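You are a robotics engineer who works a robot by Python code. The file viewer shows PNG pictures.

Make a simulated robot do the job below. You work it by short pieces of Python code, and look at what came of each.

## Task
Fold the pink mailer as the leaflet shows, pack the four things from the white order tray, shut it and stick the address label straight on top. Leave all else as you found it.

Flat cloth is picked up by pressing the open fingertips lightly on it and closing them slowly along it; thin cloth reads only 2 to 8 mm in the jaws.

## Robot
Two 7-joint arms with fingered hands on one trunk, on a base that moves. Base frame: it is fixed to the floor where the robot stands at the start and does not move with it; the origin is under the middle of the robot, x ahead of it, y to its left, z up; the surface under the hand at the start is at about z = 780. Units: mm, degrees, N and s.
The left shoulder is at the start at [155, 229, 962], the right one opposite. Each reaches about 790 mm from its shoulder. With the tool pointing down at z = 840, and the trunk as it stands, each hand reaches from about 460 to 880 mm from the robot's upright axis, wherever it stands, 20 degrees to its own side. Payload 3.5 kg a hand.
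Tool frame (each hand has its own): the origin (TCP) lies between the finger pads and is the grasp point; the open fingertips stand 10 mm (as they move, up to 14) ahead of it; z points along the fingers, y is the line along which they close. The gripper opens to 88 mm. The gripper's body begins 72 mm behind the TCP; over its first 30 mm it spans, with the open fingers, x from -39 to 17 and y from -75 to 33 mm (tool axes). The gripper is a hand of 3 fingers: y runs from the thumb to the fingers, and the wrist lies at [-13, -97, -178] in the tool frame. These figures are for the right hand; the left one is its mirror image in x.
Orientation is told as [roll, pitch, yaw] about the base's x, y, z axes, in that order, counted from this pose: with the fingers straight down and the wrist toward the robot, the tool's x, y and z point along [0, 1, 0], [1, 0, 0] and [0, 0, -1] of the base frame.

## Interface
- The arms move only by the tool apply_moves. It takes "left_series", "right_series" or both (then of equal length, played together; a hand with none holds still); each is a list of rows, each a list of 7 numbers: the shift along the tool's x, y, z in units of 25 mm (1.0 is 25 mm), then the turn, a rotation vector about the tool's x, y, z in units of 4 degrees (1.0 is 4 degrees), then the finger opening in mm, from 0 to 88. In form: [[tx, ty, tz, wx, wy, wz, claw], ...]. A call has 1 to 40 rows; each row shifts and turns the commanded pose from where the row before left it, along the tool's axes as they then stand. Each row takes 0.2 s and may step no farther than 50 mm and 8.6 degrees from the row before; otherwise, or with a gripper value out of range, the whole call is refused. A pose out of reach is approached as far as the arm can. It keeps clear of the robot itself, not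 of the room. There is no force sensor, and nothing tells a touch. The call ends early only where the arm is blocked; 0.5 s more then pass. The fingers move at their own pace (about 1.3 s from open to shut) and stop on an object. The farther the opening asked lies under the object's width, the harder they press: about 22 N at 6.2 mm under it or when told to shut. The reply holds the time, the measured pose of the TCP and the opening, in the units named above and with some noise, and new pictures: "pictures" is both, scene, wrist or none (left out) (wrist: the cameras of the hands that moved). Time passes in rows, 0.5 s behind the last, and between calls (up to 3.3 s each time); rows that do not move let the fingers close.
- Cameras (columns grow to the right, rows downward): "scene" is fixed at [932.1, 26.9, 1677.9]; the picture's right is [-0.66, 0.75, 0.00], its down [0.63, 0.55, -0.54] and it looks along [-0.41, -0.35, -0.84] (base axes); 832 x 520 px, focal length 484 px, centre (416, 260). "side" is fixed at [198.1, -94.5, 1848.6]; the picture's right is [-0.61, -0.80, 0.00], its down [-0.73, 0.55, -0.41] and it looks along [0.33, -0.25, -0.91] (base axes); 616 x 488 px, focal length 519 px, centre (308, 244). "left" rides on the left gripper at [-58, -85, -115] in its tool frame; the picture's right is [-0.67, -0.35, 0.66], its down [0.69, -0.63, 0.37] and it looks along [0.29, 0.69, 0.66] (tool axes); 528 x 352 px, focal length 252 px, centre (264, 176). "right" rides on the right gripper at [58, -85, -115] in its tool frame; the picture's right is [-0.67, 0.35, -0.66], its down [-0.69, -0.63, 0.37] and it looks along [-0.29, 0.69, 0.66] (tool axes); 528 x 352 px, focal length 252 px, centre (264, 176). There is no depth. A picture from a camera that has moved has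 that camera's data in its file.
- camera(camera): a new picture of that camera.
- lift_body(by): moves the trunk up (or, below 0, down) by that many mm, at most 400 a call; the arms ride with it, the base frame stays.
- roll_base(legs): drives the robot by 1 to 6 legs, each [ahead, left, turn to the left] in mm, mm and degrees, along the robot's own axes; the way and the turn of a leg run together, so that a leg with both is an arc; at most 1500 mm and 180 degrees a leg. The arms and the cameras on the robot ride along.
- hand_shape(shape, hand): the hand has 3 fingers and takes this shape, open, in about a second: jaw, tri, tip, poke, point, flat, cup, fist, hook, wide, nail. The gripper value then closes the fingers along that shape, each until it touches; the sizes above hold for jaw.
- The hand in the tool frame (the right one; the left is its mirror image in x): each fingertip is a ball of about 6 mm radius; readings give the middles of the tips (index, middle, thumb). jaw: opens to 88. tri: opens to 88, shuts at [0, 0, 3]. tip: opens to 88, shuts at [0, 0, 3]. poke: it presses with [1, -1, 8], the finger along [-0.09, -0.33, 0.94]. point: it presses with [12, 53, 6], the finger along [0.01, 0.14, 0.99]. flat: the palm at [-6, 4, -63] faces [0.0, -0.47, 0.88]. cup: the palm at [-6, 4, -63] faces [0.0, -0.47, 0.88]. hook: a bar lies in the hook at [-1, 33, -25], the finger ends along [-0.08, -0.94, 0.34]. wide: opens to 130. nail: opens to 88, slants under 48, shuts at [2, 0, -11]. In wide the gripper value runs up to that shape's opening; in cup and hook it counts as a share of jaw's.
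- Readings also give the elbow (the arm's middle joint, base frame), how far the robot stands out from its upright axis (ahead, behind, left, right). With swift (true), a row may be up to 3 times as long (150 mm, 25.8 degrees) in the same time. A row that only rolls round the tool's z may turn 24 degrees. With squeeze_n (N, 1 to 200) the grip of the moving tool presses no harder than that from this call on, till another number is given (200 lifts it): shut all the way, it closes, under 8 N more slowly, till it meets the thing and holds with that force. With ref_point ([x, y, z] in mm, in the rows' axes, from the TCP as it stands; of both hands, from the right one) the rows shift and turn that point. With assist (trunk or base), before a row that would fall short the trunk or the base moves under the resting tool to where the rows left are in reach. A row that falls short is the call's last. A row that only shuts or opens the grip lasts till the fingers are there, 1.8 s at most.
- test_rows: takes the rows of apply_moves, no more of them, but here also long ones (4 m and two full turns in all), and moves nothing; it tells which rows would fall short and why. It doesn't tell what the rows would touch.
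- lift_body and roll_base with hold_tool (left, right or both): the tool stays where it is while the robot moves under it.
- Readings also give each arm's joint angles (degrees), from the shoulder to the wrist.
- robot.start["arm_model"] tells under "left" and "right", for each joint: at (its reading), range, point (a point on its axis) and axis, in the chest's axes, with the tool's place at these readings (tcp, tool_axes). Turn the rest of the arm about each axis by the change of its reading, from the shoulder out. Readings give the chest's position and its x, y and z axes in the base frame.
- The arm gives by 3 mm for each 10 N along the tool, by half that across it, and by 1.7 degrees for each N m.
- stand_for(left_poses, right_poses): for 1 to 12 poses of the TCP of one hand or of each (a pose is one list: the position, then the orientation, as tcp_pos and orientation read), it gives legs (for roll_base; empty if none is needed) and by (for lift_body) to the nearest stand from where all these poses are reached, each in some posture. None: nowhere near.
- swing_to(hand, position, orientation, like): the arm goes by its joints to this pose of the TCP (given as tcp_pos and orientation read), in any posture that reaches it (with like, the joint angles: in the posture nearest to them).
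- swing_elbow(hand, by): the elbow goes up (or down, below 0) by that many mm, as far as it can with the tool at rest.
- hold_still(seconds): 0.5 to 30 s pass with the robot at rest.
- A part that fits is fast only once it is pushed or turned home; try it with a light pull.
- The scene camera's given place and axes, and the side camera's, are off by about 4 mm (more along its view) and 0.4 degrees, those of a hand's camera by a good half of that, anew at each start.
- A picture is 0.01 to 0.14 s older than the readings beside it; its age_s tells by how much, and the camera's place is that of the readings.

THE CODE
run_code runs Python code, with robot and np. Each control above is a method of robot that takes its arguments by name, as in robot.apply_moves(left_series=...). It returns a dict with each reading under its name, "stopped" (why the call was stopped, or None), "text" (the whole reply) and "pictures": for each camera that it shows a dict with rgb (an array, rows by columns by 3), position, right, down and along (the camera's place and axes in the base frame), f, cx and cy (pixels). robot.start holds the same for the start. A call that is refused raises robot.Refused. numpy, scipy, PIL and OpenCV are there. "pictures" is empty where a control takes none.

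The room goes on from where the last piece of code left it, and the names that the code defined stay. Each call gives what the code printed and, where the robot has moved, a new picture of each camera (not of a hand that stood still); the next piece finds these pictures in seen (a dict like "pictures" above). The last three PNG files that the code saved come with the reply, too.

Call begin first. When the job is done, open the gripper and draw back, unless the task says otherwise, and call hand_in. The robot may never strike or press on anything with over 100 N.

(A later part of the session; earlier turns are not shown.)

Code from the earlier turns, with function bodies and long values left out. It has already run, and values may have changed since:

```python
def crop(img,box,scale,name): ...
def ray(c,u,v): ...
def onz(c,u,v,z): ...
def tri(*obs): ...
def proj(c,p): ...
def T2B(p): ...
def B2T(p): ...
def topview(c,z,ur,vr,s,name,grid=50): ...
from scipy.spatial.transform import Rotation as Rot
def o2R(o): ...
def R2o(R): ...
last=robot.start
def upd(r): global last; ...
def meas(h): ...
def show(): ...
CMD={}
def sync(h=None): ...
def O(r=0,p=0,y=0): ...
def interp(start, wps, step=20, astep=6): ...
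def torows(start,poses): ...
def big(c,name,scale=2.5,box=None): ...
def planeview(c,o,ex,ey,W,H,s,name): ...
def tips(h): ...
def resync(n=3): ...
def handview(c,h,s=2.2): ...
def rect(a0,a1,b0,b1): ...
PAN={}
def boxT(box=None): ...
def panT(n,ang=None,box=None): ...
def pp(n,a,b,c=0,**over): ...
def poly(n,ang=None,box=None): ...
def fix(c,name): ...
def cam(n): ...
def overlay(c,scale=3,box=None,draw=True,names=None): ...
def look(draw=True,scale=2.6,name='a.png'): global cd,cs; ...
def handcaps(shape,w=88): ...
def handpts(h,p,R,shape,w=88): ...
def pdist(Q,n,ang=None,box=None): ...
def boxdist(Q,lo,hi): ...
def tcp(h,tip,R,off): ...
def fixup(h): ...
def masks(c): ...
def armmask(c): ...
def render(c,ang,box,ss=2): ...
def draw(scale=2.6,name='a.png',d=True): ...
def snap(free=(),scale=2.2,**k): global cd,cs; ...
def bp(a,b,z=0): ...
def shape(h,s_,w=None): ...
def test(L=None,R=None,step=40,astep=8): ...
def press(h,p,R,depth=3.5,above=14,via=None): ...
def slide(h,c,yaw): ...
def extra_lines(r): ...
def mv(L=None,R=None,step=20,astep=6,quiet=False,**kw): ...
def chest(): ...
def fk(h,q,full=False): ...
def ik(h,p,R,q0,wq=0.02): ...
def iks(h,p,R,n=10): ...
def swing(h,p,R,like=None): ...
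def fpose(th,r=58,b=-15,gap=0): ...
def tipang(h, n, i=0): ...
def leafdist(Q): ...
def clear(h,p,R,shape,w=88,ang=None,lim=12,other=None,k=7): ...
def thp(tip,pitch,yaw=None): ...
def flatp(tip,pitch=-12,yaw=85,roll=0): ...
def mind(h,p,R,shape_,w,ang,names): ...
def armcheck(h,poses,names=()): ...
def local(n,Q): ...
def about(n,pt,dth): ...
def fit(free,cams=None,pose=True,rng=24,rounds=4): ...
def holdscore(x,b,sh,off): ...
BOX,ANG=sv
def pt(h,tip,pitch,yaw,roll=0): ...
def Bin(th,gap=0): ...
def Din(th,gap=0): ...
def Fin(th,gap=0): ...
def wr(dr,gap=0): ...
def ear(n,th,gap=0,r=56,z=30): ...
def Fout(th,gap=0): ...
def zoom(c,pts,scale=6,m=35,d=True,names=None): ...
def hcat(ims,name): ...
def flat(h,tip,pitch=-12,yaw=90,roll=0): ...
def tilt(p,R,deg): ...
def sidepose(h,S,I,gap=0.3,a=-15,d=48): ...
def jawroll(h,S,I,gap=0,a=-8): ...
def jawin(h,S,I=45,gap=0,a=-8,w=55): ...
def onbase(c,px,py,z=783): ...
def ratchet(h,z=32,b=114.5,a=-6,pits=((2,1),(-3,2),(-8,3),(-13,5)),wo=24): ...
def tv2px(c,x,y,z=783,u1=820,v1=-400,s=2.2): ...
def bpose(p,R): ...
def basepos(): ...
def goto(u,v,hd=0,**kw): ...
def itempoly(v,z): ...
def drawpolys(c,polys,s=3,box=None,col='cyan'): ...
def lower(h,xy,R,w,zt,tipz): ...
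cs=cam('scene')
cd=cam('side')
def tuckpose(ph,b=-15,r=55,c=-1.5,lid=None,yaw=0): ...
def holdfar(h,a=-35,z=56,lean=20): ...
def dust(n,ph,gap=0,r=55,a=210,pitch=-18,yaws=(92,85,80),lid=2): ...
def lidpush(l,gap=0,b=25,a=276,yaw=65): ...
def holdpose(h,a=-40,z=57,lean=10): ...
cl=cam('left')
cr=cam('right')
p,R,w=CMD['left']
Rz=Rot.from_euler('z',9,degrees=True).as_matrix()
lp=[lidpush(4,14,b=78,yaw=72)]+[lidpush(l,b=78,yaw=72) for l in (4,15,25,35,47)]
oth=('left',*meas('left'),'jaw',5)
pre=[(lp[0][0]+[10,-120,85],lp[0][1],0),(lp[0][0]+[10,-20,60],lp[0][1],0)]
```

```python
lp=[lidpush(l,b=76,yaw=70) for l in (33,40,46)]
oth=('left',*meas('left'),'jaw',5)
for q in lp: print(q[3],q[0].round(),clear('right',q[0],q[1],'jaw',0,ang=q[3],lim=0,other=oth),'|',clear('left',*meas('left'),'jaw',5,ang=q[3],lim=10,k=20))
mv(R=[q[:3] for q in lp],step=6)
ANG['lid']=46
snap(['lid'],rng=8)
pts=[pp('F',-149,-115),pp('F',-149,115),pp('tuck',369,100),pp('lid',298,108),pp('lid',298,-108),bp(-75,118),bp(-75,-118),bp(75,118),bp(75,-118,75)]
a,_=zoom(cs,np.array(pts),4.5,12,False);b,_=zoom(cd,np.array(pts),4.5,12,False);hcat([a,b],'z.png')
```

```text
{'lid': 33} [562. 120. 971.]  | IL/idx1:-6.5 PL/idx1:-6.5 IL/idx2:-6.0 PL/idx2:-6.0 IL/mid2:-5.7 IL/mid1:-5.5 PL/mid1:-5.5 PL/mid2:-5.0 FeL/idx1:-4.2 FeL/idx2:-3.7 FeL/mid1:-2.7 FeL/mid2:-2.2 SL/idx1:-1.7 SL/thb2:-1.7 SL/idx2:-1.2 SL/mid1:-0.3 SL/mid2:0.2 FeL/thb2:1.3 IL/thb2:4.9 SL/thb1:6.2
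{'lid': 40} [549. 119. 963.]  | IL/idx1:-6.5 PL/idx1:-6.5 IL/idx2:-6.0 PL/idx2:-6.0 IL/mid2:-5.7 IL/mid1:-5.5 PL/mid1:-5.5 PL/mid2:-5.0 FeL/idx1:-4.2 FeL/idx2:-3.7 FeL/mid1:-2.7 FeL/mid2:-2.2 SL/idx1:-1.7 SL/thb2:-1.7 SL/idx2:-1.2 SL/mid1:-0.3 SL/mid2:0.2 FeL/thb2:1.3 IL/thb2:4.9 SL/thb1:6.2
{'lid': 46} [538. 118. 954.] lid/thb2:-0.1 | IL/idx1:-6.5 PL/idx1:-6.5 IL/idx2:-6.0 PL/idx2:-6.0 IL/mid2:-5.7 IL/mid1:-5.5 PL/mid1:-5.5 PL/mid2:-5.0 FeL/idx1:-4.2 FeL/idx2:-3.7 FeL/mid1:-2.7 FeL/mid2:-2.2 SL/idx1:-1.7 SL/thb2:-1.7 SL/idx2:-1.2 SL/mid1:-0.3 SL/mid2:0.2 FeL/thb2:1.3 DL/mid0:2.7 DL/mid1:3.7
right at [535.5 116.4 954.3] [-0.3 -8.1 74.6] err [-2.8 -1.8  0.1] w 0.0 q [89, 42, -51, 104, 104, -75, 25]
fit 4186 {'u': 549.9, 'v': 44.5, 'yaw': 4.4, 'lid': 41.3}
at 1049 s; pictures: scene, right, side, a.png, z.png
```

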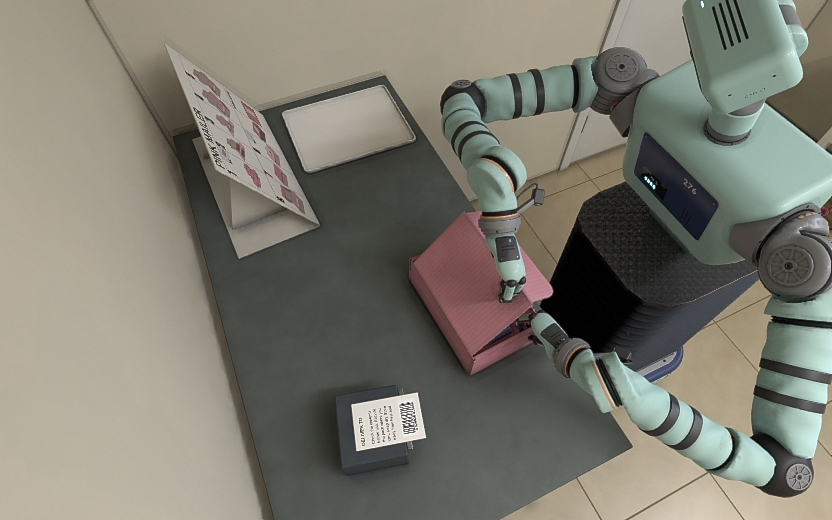

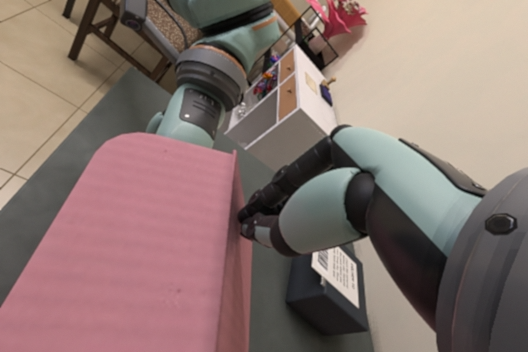

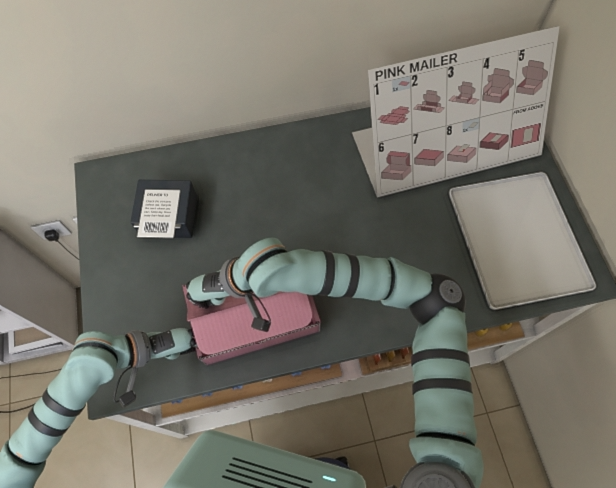

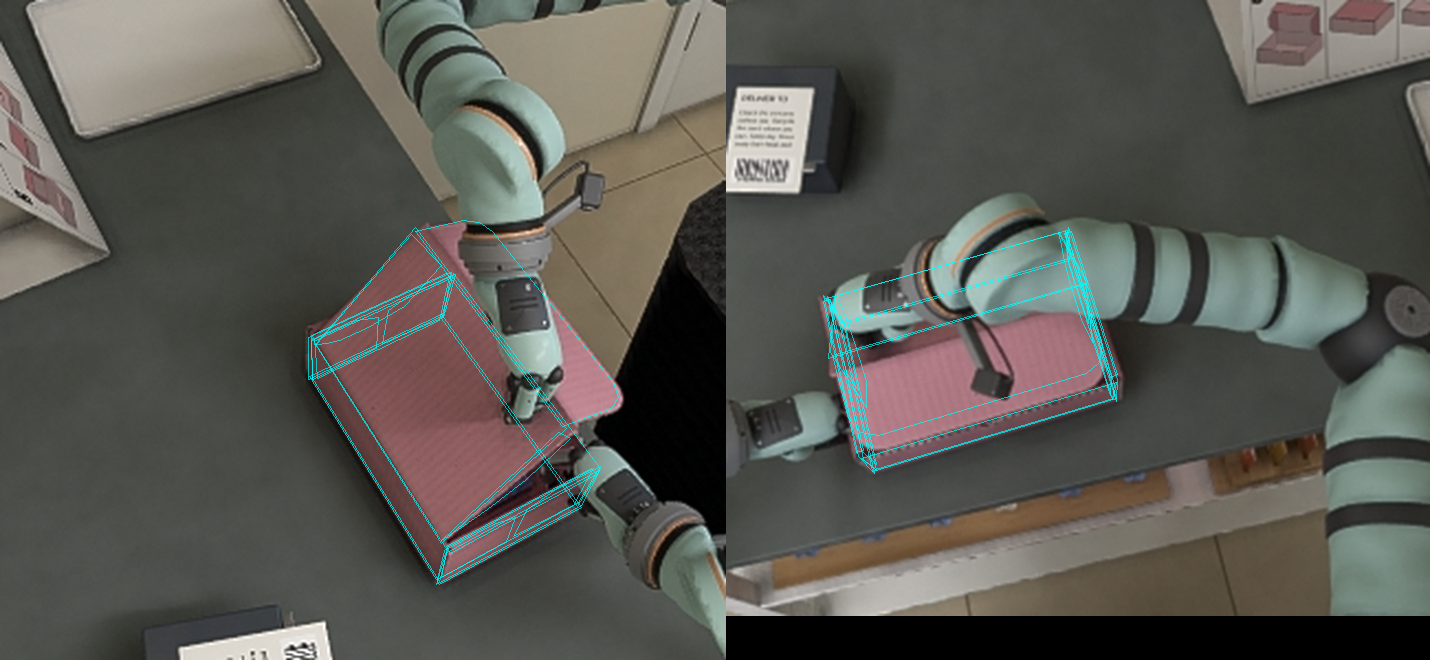

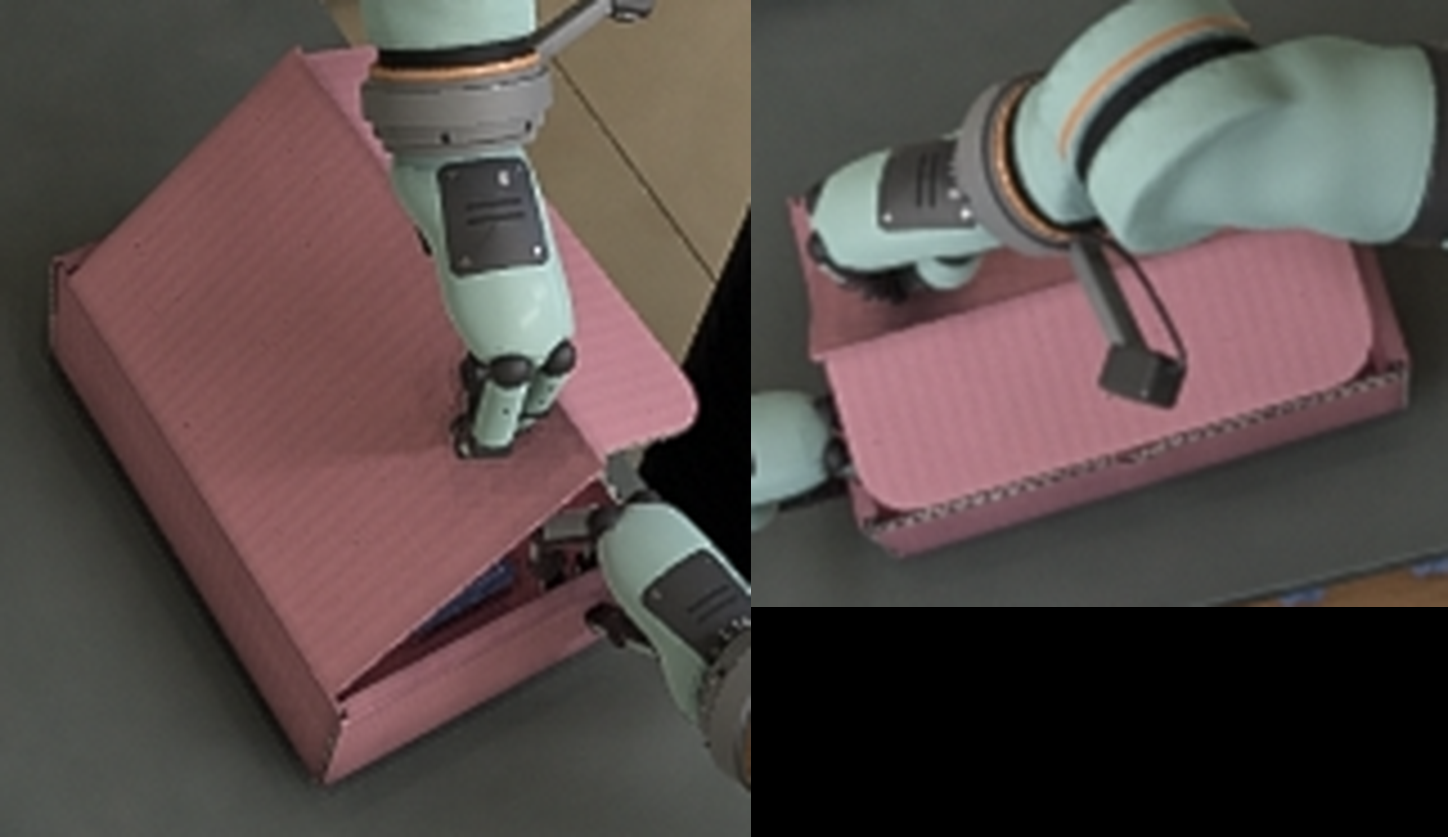

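```python
upd(robot.hold_still(seconds=1))
mv(R=[lidpush(l,g,b=76,yaw=70)[:3] for l,g in ((36,0),(26,4))],step=8,quiet=True)
p,R,w=CMD['right']
mv(R=[(p+[15,-20,55],R,0)],step=15,quiet=True,squeeze_n=200)
ANG['lid']=28
snap(['lid','tuck'],rng=12)
def corner(l,ph,gf=0,gt=0,d=32,r=40,b=-5,dp=0):
    ang={'lid':l,'tuck':ph}
    fi=pp('lid',298-d,b,-9.2-gf,**ang);th_=pp('tuck',298+r,b,-9.2-gt,**ang)
    v=fi-th_;pitch=-np.degrees(np.arctan2(v[2],np.hypot(v[0],v[1])));R_=O(0,pitch,BOX['yaw'])
    return (th_+fi)/2-2.5*R_[:,2],R_,float(np.linalg.norm(v)-12.4),ang
oth=('left',*meas('left'),'jaw',5)
l0=ANG['lid']
cp=[corner(l0,66,10,14),corner(l0,66,0,5),corner(36,66,0,5),corner(45,66,0,5),corner(56,66,0,2),corner(57,80),corner(57,92),corner(57,106),corner(63,106),corner(69,104,r=34),corner(74,102,r=26)]
for q in cp: print(q[3],q[0].round(),round(R2o(q[1])[1]),round(q[2]),clear('right',q[0],q[1],'jaw',q[2],ang=q[3],lim=4,other=oth))
pre=[(cp[0][0]+[25,20,70],O(0,10,35),70),(cp[0][0]-35*cp[0][1][:,2],cp[0][1],cp[0][2])]
print([clear('right',q[0],q[1],'jaw',q[2],lim=20) for q in pre])
test(R=pre+[q[:3] for q in cp]);armcheck('right',[q[:2] for q in pre]+cp,names=['DR','tuck','lid','F'])
```

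```text
fit 5252 {'u': 553.1, 'v': 44.5, 'yaw': 5.4, 'lid': 25.0, 'tuck': 61.7}
{'lid': np.float64(25.0), 'tuck': 66} [564.  40. 993.] 32 69 
{'lid': np.float64(25.0), 'tuck': 66} [559.  40. 986.] 32 59 lid/mid2:-0.2 lid/idx2:0.2
{'lid': 36, 'tuck': 66} [536.  38. 971.] 21 59 lid/mid2:-0.2 lid/idx2:0.2
{'lid': 45, 'tuck': 66} [519.  36. 955.] 12 59 lid/mid2:-0.2 lid/idx2:0.2
{'lid': 56, 'tuck': 66} [503.  35. 931.] -1 58 lid/mid2:-0.2 lid/idx2:0.2 tuck/thb2:2.6
{'lid': 57, 'tuck': 80} [504.  35. 923.] -11 53 lid/mid2:-0.2 lid/idx2:0.2 tuck/thb2:0.5
{'lid': 57, 'tuck': 92} [507.  35. 920.] -18 49 lid/mid2:-0.1 lid/idx2:0.2 tuck/thb2:0.5
{'lid': 57, 'tuck': 106} [511.  35. 917.] -26 44 lid/mid2:-0.1 lid/idx2:0.2 tuck/thb2:0.4
{'lid': 63, 'tuck': 106} [505.  35. 904.] -32 44 lid/mid2:-0.1 lid/idx2:0.2 tuck/thb2:0.4
{'lid': 69, 'tuck': 104} [501.  34. 894.] -32 40 lid/mid2:-0.1 lid/idx2:0.2 tuck/thb2:0.3
{'lid': 74, 'tuck': 102} [498.  34. 887.] -29 36 lid/mid2:-0.2 lid/idx2:0.2 tuck/thb2:0.3
['', '']
27 rows: ['every row is in reach']
right keep worst (132, 'tuck', 11) elbow z [1172, 1185, 1175, 1173, 1173, 1171, 1160, 1152, 1145, 1133, 1112, 1104, 1104]
right mid worst (44, 'table', 10) elbow z [1164, 1176, 1165, 1163, 1167, 1167, 1151, 1125, 1085, 994, 872, 792, 765]
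at 1053 s; pictures: scene, right, side, a.png
```

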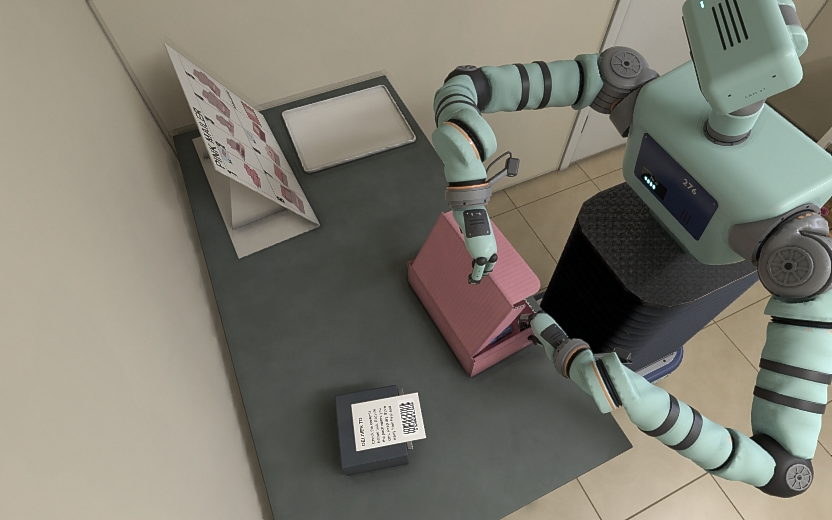

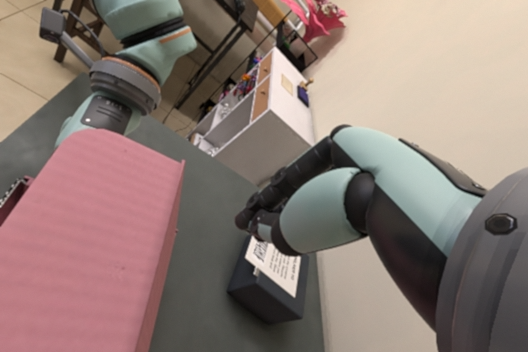

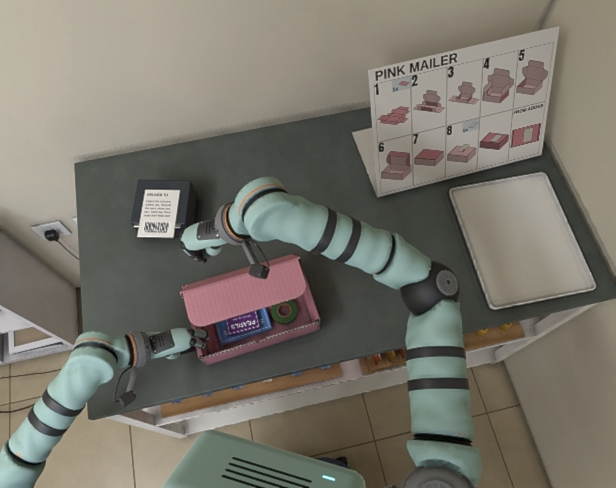

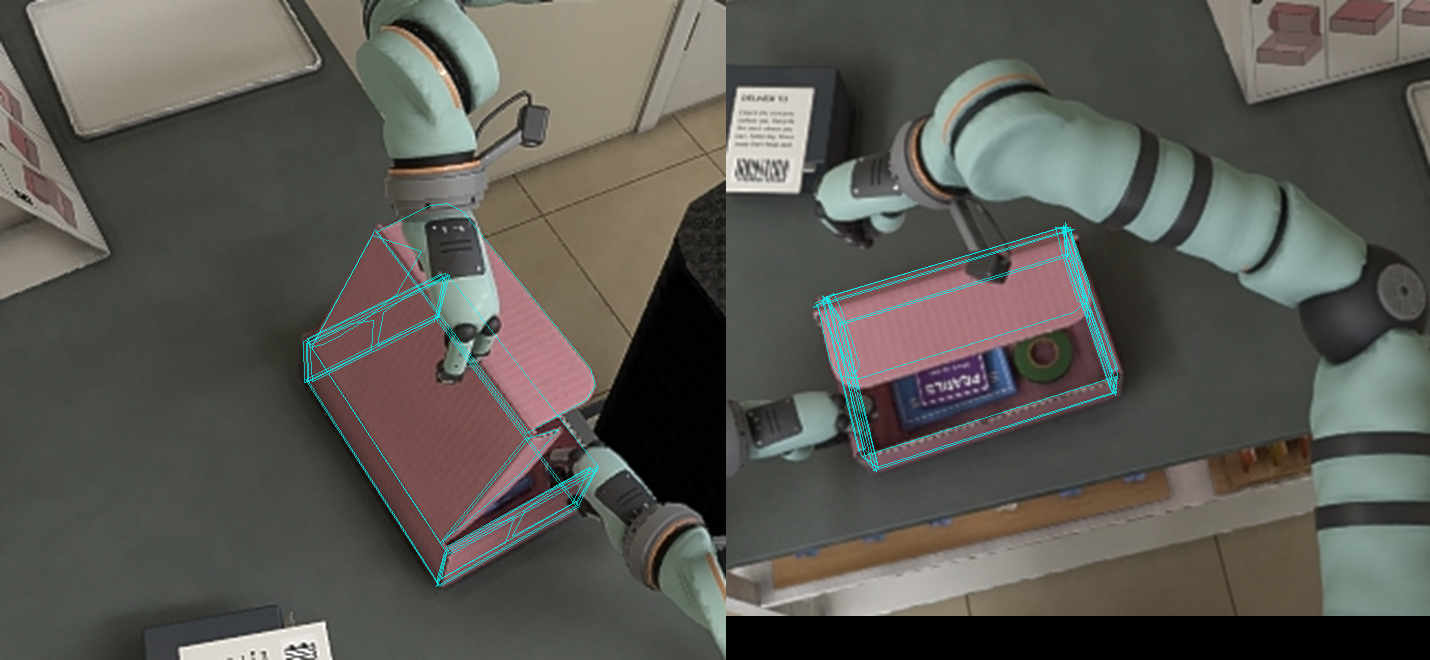

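```python
ANG['tuck']=65
cp=[corner(25,64,10,14,b=22),corner(26,64,0,5,b=22),corner(36,65,0,5,b=22),corner(45,65,0,4,b=22)]
pre=[(cp[0][0]+[25,15,70],O(0,12,35),70),(cp[0][0]-35*cp[0][1][:,2],cp[0][1],cp[0][2])]
print([clear('right',q[0],q[1],'jaw',q[2],lim=20,other=oth) for q in pre],clear('right',cp[-1][0],cp[-1][1],'jaw',cp[-1][2],ang=cp[-1][3],lim=10,other=oth))
if test(R=pre+[q[:3] for q in cp]):
    mv(R=pre,step=20,astep=7,quiet=True);fixup('right')
    mv(R=[cp[0][:3]],step=10,quiet=True)
    mv(R=[q[:3] for q in cp[1:]],step=6,astep=3)
    ANG['lid']=45
    snap(['lid'],rng=10)
    print(local('lid',tips('right'))[:2].round(1),local('tuck',tips('right'))[2].round(1),B2T(last['right_elbow']).round())
```

```text
['', ''] lid/mid2:-0.2 lid/idx2:0.2 tuck/thb2:4.6 lid/idx1:9.6
17 rows: ['every row is in reach']
right at [515.5  60.4 957.1] [ 0.1 12.2  5.4] err [-1.2 -2.7  2.5] w 60.9 q [122, 47, -85, 109, 114, -94, 114]
fit 4166 {'u': 545.9, 'v': 43.8, 'yaw': 3.1, 'lid': 40.0}
[[264.7  25.1  -4.3]
 [264.1   9.8  -4.2]] [346.8  16.8  -4.8] [ 411. -239. 1189.]
at 1060 s; pictures: scene, right, side, a.png
```

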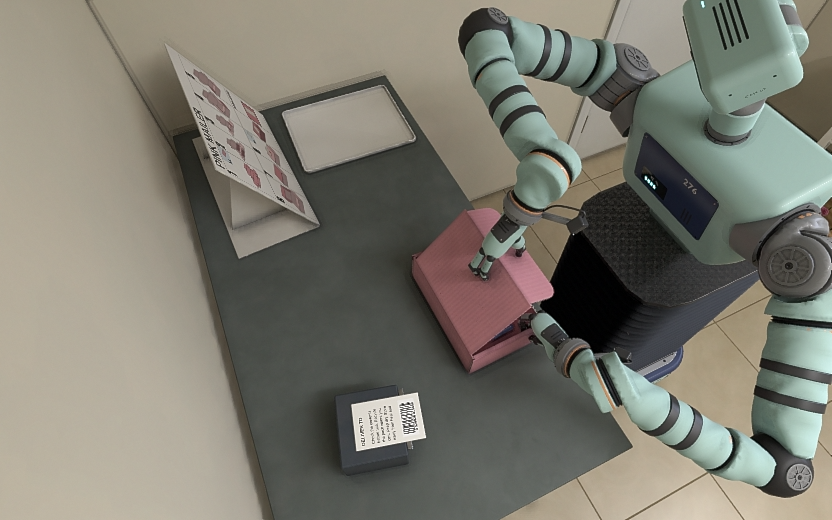

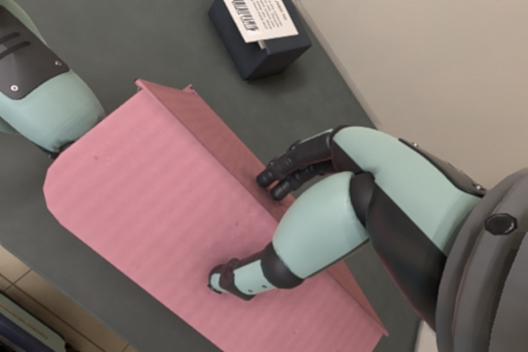

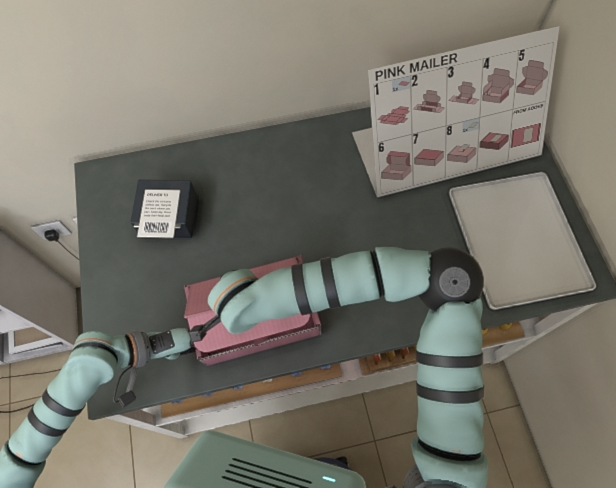

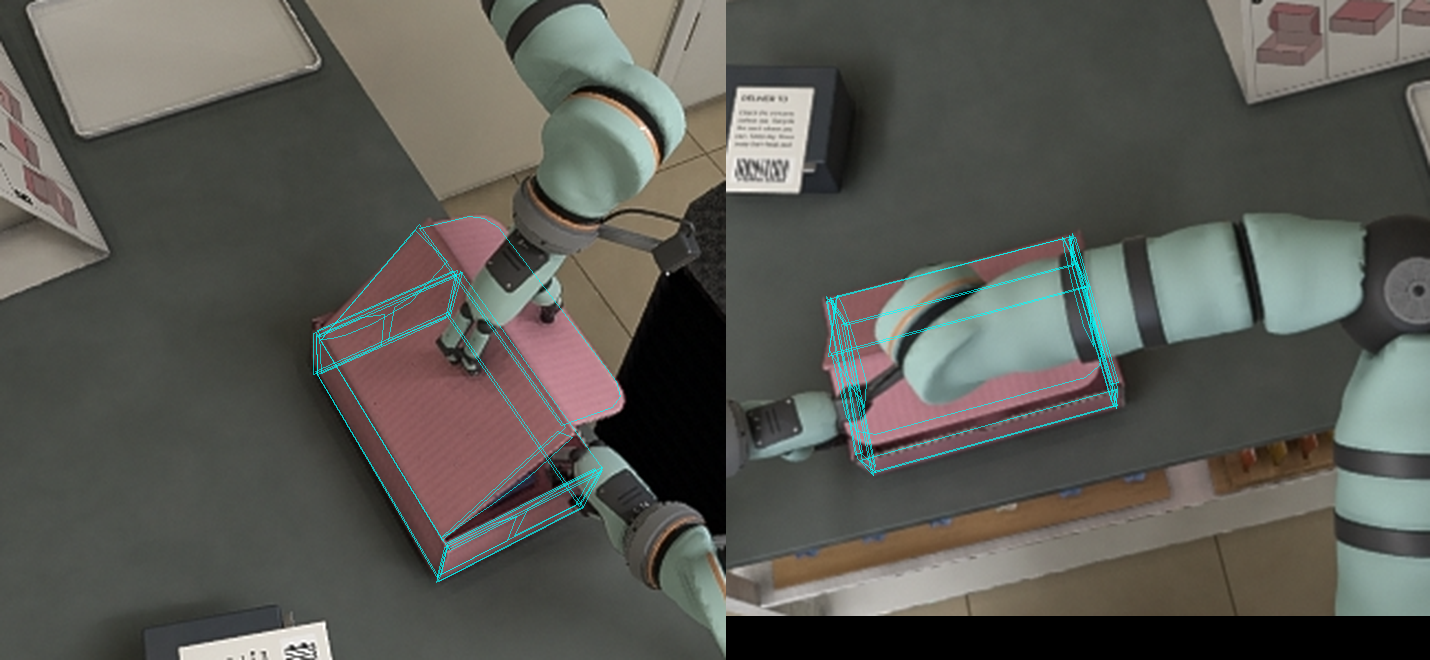

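```python
ANG['lid']=43;ANG['tuck']=62
p,R,w=CMD['left'];ex=boxT()[:3,0];ey=boxT()[:3,1]
Lp=[(p+[0,0,12]+1*ey,R,15),(p+[0,0,27]+4*ey,R,15),(p+[0,0,36]+25*ey,R,15),(p+[0,0,50]+90*ey,R,15)]
for q in Lp: print({n:round(mind('left',q[0],q[1],'jaw',15,{},[n]),1) for n in('DL','tuck','lid','F','PL')})
mv(L=[(None,None,15)],quiet=True)
mv(L=Lp[:2],step=5,quiet=True)
mv(L=Lp[2:],step=15,quiet=True,squeeze_n=200)
shape('left','point')
snap(['lid','tuck'],rng=6)
print(local('lid',tips('right'))[:2].round(1),local('tuck',tips('right'))[2].round(1))
cr=cam('right');cl=cam('left');hcat([overlay(cl,1.6,(0,0,528,352),True),overlay(cr,1.6,(0,0,528,352),True)],'z.png')
```

```text
{'DL': -2.2, 'tuck': 24.5, 'lid': 27.0, 'F': 22.8, 'PL': 2.9}
{'DL': -0.8, 'tuck': 14.9, 'lid': 20.3, 'F': 27.4, 'PL': 6.1}
{'DL': 19.0, 'tuck': 29.4, 'lid': 32.9, 'F': 34.0, 'PL': 18.2}
{'DL': 81.7, 'tuck': 87.7, 'lid': 85.0, 'F': 83.7, 'PL': 75.0}
fit 4176 {'u': 543.5, 'v': 43.0, 'yaw': 2.4, 'lid': 40.0, 'tuck': 64.0}
[[267.1  27.2  -2. ]
 [266.9  12.4  -2.2]] [339.2  19.2  -1.2]
at 1068 s; pictures: scene, right, left, side, a.png, z.png
```

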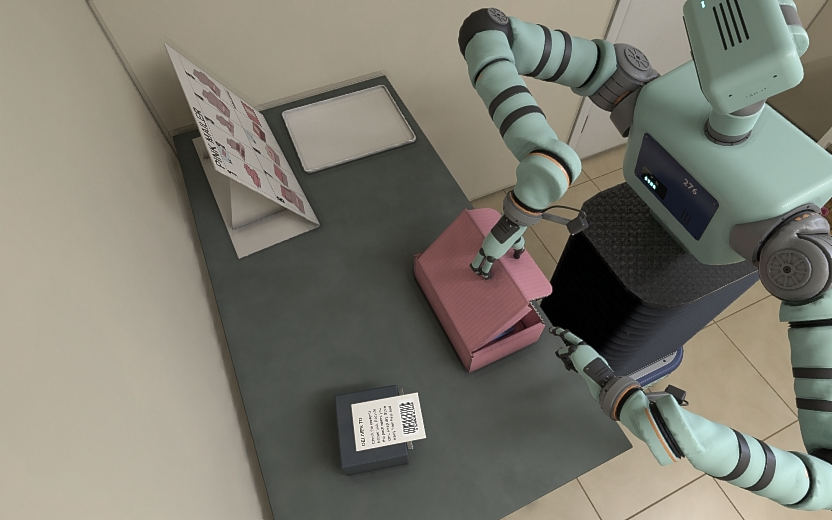

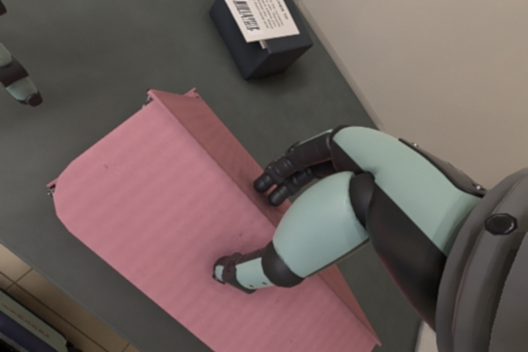

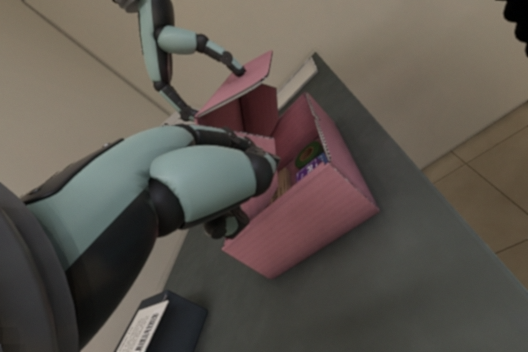

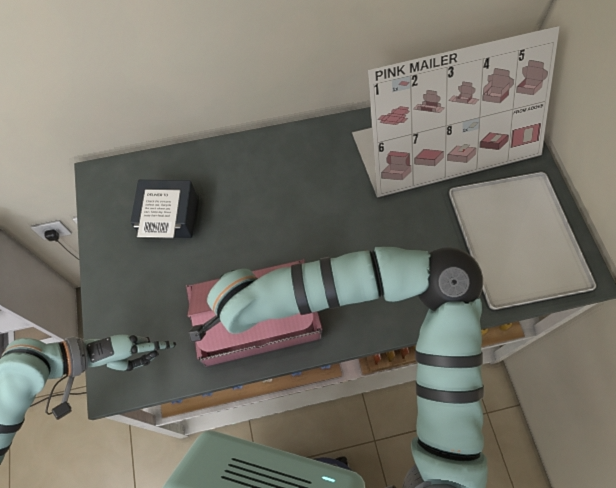

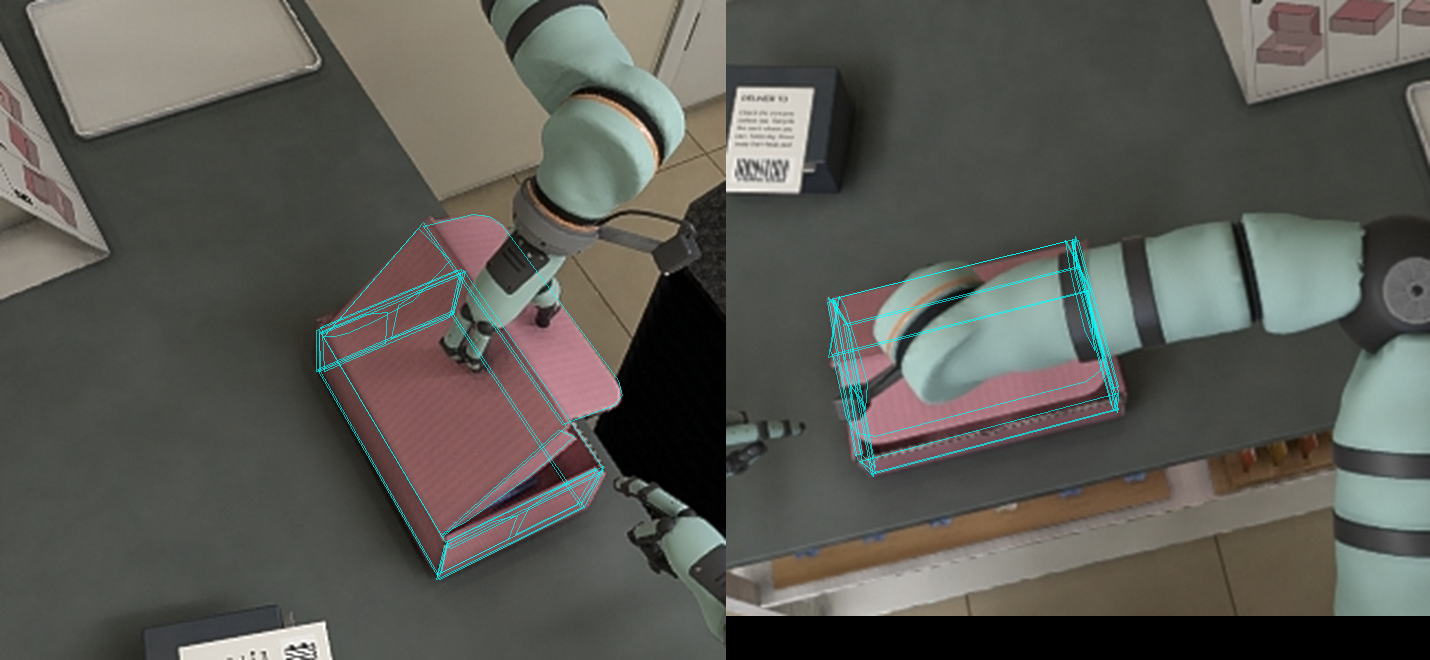

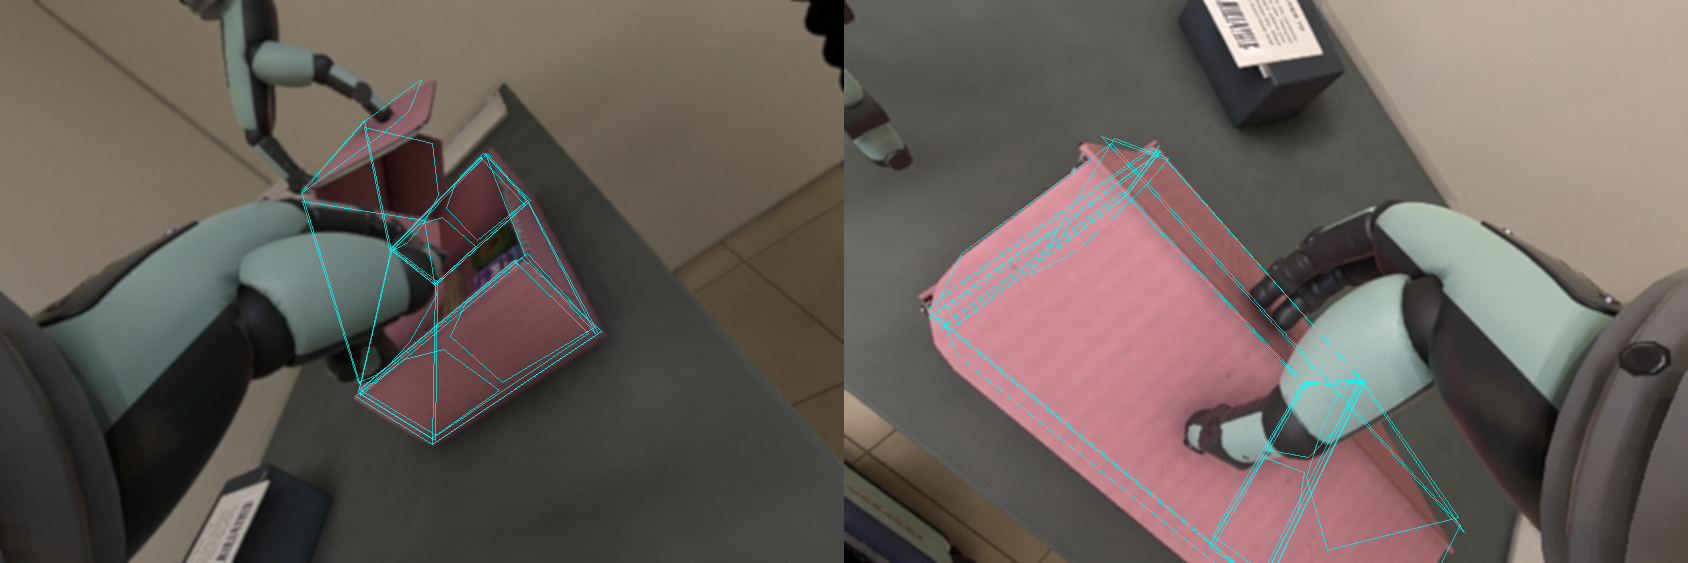

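```python
import inspect
ANG['lid']=43.5;ANG['tuck']=65
look(True,2.6,'a.png')
cr=cam('right');cl=cam('left')
big(cr,2).save('b.png') if False else None
for n in PAN: print(n,PAN[n])
print(tips('right'),tips('left'))
```

```text
base (None, None, None, [(-75, -118.5), (75, -118.5), (75, 118.5), (-75, 118.5)])
F ('base', (-75, 0), (0, 1, 0), [(-149, -115.5), (-75, -115.5), (-75, 115.5), (-149, 115.5)])
B ('base', (75, 0), (0, -1, 0), [(75, -115.5), (150, -115.5), (150, 115.5), (75, 115.5)])
lid ('B', (150, 0), (0, -1, 0), [(150, -108), (298, -108), (298, 108), (150, 108)])
tuck ('lid', (298, 0), (0, -1, 0), [(298, -105), (350, -105), (363, -99), (369, -86), (369, 86), (363, 99), (350, 105), (298, 105)])
FeL ('F', (0, 115.5), (1, 0, 0), [(-78, 115.5), (-78, 187.4), (-133, 187.4), (-146, 163), (-148.5, 115.5)])
BeL ('B', (0, 115.5), (1, 0, 0), [(78, 115.5), (78, 187.4), (133, 187.4), (146, 163), (148.5, 115.5)])
DL ('lid', (0, 108), (1, 0, 0), [(152, 108), (155, 120), (161, 131), (180, 151), (214, 174), (268, 174), (292, 108)])
SL ('base', (0, 118.5), (1, 0, 0), [(-77, 118.5), (77, 118.5), (77, 193.7), (-77, 193.7)])
PL ('SL', (0, 193.7), (1, 0, 0), [(-72.5, 193.7), (72.5, 193.7), (72.5, 200.3), (-72.5, 200.3)])
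IL ('PL', (0, 200.3), (1, 0, 0), [(-72.5, 200.3), (72.5, 200.3), (70, 274), (-70, 274)])
FeR ('F', (0, -115.5), (-1, 0, 0), [(-78, -115.5), (-78, -187.4), (-133, -187.4), (-146, -163), (-148.5, -115.5)])
BeR ('B', (0, -115.5), (-1, 0, 0), [(78, -115.5), (78, -187.4), (133, -187.4), (146, -163), (148.5, -115.5)])
DR ('lid', (0, -108), (-1, 0, 0), [(152, -108), (155, -120), (161, -131), (180, -151), (214, -174), (268, -174), (292, -108)])
SR ('base', (0, -118.5), (-1, 0, 0), [(-77, -118.5), (77, -118.5), (77, -193.7), (-77, -193.7)])
PR ('SR', (0, -193.7), (-1, 0, 0), [(-72.5, -193.7), (72.5, -193.7), (72.5, -200.3), (-72.5, -200.3)])
IR ('PR', (0, -200.3), (-1, 0, 0), [(-72.5, -200.3), (72.5, -200.3), (70, -274), (-70, -274)])
[[543.96821337  70.20200895 947.15613509]
 [544.85346929  55.41971454 947.16583552]
 [484.3177381   59.74198136 960.83892075]] [[486.02156298 195.3282644  916.01029284]
 [492.09450968 270.73129781 933.21528834]
 [475.91725974 227.32304008 926.25614004]]
at 1068 s; pictures: a.png
```

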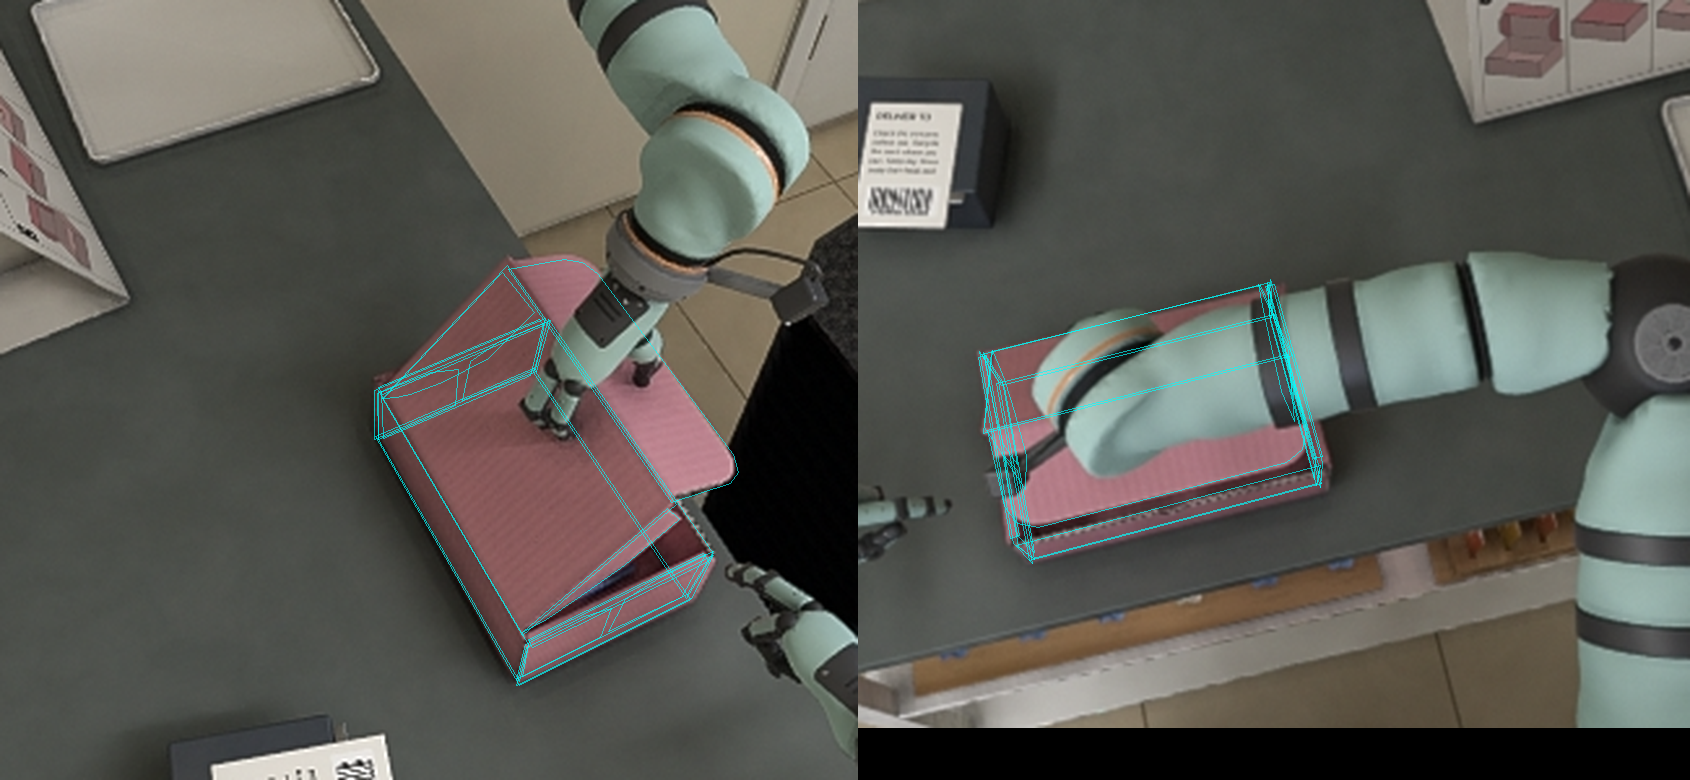

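```python
pr,Rr_,wr=CMD['right']
for yaw in (-60,-70,-80):
  for pitch in (-10,-23,-35):
    p,R_=pt('left',bp(84.5,40,58),pitch,yaw)
    print(yaw,pitch,p.round(0),clear('left',p,R_,'point',88,other=('right',pr,Rr_,'jaw',wr),lim=15))
p,R_=pt('left',bp(84.5,40,58),-23,-70)
p1,_=pt('left',bp(0,215,120),-23,-70)
p2,_=pt('left',bp(110,190,110),-23,-70)
p3,_=pt('left',bp(110,40,70),-23,-70)
L=[(p1,R_,88),(p2,R_,88),(p3,R_,88),(p,R_,88)]
test(L=L);armcheck('left',[(a,b) for a,b,c in L],['lid','tuck','SL','B'])
for a,b,c in L: print(clear('left',a,b,'point',88,other=('right',pr,Rr_,'jaw',wr),lim=25))
for l,ph,r in [(56,66,40),(57,80,40),(57,92,40),(57,106,40),(63,106,40),(69,104,34),(74,102,26)]:
    q=corner(l,ph,0,0,32,r,22);print(l,ph,q[0].round(0),R2o(q[1]).round(0),round(q[2],1),clear('right',q[0],q[1],'jaw',q[2],ang=q[3],other=('left',p,R_,'point',88),lim=8))
```

```text
-60 -10 [608. 139. 830.] lid/thb0:-13.0 DL/thb0:-11.8 lid/mid1:-6.5 B/mid1:-6.2 lid/mid2:-6.0 DL/mid2:-4.4 lid/thb1:-4.1
-60 -23 [610. 135. 819.] DL/thb0:-13.0 lid/palm:-6.7 B/mid1:-6.5 IL/mid2:-6.0 DL/palm:-5.9 PL/mid2:-5.9 DL/thb1:-4.6
-60 -35 [613. 131. 809.] BeL/thb0:-13.0 IL/thb0:-13.0 SL/thb0:-12.6 DL/palm:-12.0 lid/palm:-12.0 PL/thb0:-10.3 DL/thb0:-10.1
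-70 -10 [617. 141. 830.] lid/thb0:-11.5 DL/thb0:-7.6 lid/thb1:-7.0 lid/thb2:-4.7 B/thb2:-2.7 B/mid1:-1.2 B/idx1:-1.0
-70 -23 [618. 138. 819.] DL/thb0:-13.0 DL/thb1:-7.0 IL/thb0:-6.9 PL/thb0:-6.9 lid/thb0:-5.9 B/mid2:-4.0 SL/thb0:-3.1
-70 -35 [621. 132. 809.] BeL/thb0:-13.0 SL/thb0:-13.0 IL/thb0:-12.4 DL/thb0:-8.1 PL/thb0:-7.9 lid/palm:-6.9 IL/thb1:-6.0
-80 -10 [627. 142. 830.] lid/thb1:-7.0 lid/thb2:-6.5 B/thb2:-5.8 B/thb1:-3.6 lid/thb0:-3.5 DL/thb0:-1.9 B/idx1:0.2
-80 -23 [627. 138. 819.] DL/thb0:-12.1 lid/thb0:-10.6 PL/thb0:-9.3 IL/thb0:-8.1 lid/thb1:-6.8 B/thb0:-6.6 B/thb2:-6.5
-80 -35 [629. 133. 809.] IL/thb0:-13.0 SL/thb0:-13.0 BeL/thb0:-12.3 B/thb0:-8.7 IL/thb1:-7.0 PL/thb0:-6.6 B/thb2:-6.5
10 rows: ['every row is in reach']
left keep worst (58, 'table', 3) elbow z [937, 927, 891, 879]
left mid worst (58, 'table', 3) elbow z [933, 918, 885, 879]


lid/thb0:3.1 DL/thb0:4.4 B/thb0:5.4 PL/thb0:6.7 lid/thb1:7.2 B/thb1:7.3 IL/thb0:7.6
DL/thb0:-13.0 DL/thb1:-7.0 IL/thb0:-6.9 PL/thb0:-6.9 lid/thb0:-5.9 B/mid2:-4.0 SL/thb0:-3.1
56 66 [493.  63. 930.] [ 0. -2.  2.] 56.5 lid/mid2:-0.2 lid/idx2:0.2 tuck/thb2:0.6
57 80 [493.  63. 923.] [  0. -11.   2.] 52.9 lid/mid2:-0.2 lid/idx2:0.2 tuck/thb2:0.5
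57 92 [496.  63. 920.] [  0. -18.   2.] 49.0 lid/mid2:-0.1 lid/idx2:0.2 tuck/thb2:0.5 lid/idx1:7.0
57 106 [500.  63. 917.] [  0. -26.   2.] 43.6 lid/mid2:-0.1 lid/idx2:0.2 tuck/thb2:0.4 lid/idx1:5.6 lid/mid1:7.8
63 106 [494.  63. 904.] [  0. -32.   2.] 43.6 lid/mid2:-0.1 lid/idx2:0.2 tuck/thb2:0.4 lid/idx1:5.6 lid/mid1:7.8
69 104 [490.  63. 894.] [  0. -32.   2.] 40.4 lid/mid2:-0.1 lid/idx2:0.2 tuck/thb2:0.3 lid/idx1:6.8
74 102 [487.  63. 887.] [ -0. -29.   2.] 36.3 lid/mid2:-0.2 lid/idx2:0.2 tuck/thb2:0.3
at 1068 s; pictures: scene, side
```

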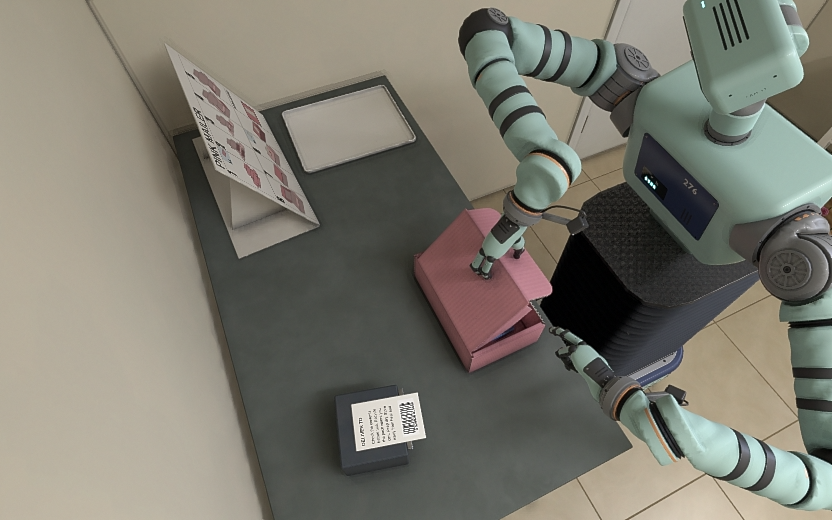

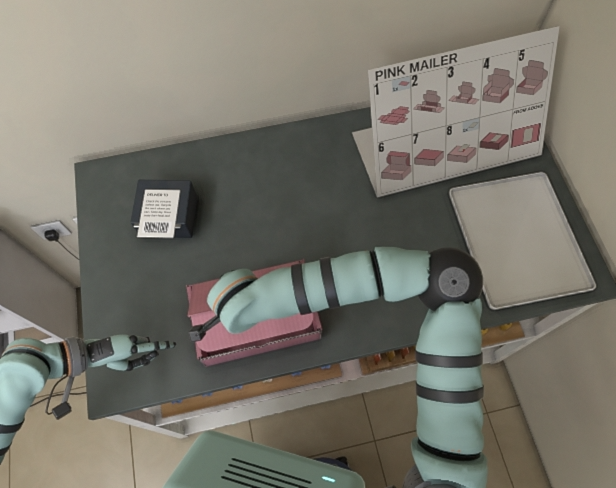

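```python
def mind_rest(h,p,R,shape_,w,skip=('idx2',)):
    N,Q,Rr=handpts(h,p,R,shape_,w);m=~np.isin(N,skip)
    return min(float((pdist(Q[m],n,ANG)-Rr[m]).min()) for n in PAN)
res=[]
for yaw in (-60,-75,-90,-100):
  for pitch in (15,0,-12,-25):
    for roll in (-30,-15,0,15,30):
      p,R_=pt('left',bp(84.5,40,60),pitch,yaw,roll)
      d=mind_rest('left',p,R_,'point',88)
      res.append((round(d,1),yaw,pitch,roll,R_[:,2].round(2),(p+R_@np.array([13,-97,-178])).round(0)))
res.sort(key=lambda x:-x[0])
for r in res[:25]: print(r)
```

```text
(8.0, -100, -25, -30, array([-0.54, -0.3 , -0.78]), array([762., 267., 906.]))
(7.7, -100, -12, -30, array([-0.52, -0.11, -0.85]), array([759., 248., 949.]))
(7.3, -100, 0, -30, array([-0.5 ,  0.07, -0.87]), array([756., 222., 984.]))
(7.1, -90, -12, -30, array([-0.49, -0.2 , -0.85]), array([729., 269., 949.]))
(7.1, -90, -25, -30, array([-0.48, -0.39, -0.78]), array([728., 288., 906.]))
(7.0, -75, 15, -30, array([-0.54,  0.06, -0.84]), array([ 699.,  225., 1018.]))
(7.0, -90, 15, -30, array([-0.51,  0.2 , -0.84]), array([ 732.,  201., 1018.]))
(7.0, -90, 0, -30, array([-0.5 , -0.02, -0.87]), array([730., 243., 984.]))
(6.8, -100, 15, -30, array([-0.47,  0.29, -0.84]), array([ 750.,  181., 1018.]))
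(5.3, -100, -25, -15, array([-0.31, -0.37, -0.88]), array([723., 283., 928.]))
(4.9, -100, -12, -15, array([-0.28, -0.16, -0.94]), array([720., 258., 972.]))
(4.5, -100, 0, -15, array([-0.26,  0.03, -0.97]), array([ 716.,  228., 1007.]))
(4.3, -60, 15, -30, array([-0.54, -0.08, -0.84]), array([ 660.,  239., 1018.]))
(4.3, -75, 15, -15, array([-0.32,  0.16, -0.93]), array([ 662.,  207., 1041.]))
(4.2, -90, 15, -15, array([-0.27,  0.24, -0.93]), array([ 692.,  194., 1041.]))
(4.2, -90, 0, -15, array([-0.26, -0.01, -0.97]), array([ 690.,  241., 1007.]))
(3.9, -100, 15, -15, array([-0.22,  0.28, -0.93]), array([ 710.,  180., 1041.]))
(3.0, -75, 0, -30, array([-0.48, -0.15, -0.87]), array([686., 264., 984.]))
(2.4, -90, -12, -15, array([-0.25, -0.21, -0.94]), array([689., 272., 972.]))
(2.3, -100, -25, 0, array([-0.06, -0.42, -0.91]), array([680., 294., 939.]))
(2.2, -90, -25, -15, array([-0.24, -0.42, -0.88]), array([688., 296., 928.]))
(1.8, -100, -12, 0, array([-0.03, -0.21, -0.98]), array([676., 267., 985.]))
(1.6, -60, 15, -15, array([-0.35,  0.07, -0.93]), array([ 630.,  212., 1041.]))
(1.4, -100, 0, 0, array([ 0.,  0., -1.]), array([ 671.,  234., 1020.]))
(1.1, -90, 15, 0, array([-0.01,  0.26, -0.97]), array([ 647.,  188., 1053.]))
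at 1068 s; pictures: none, as the robot has not moved
```

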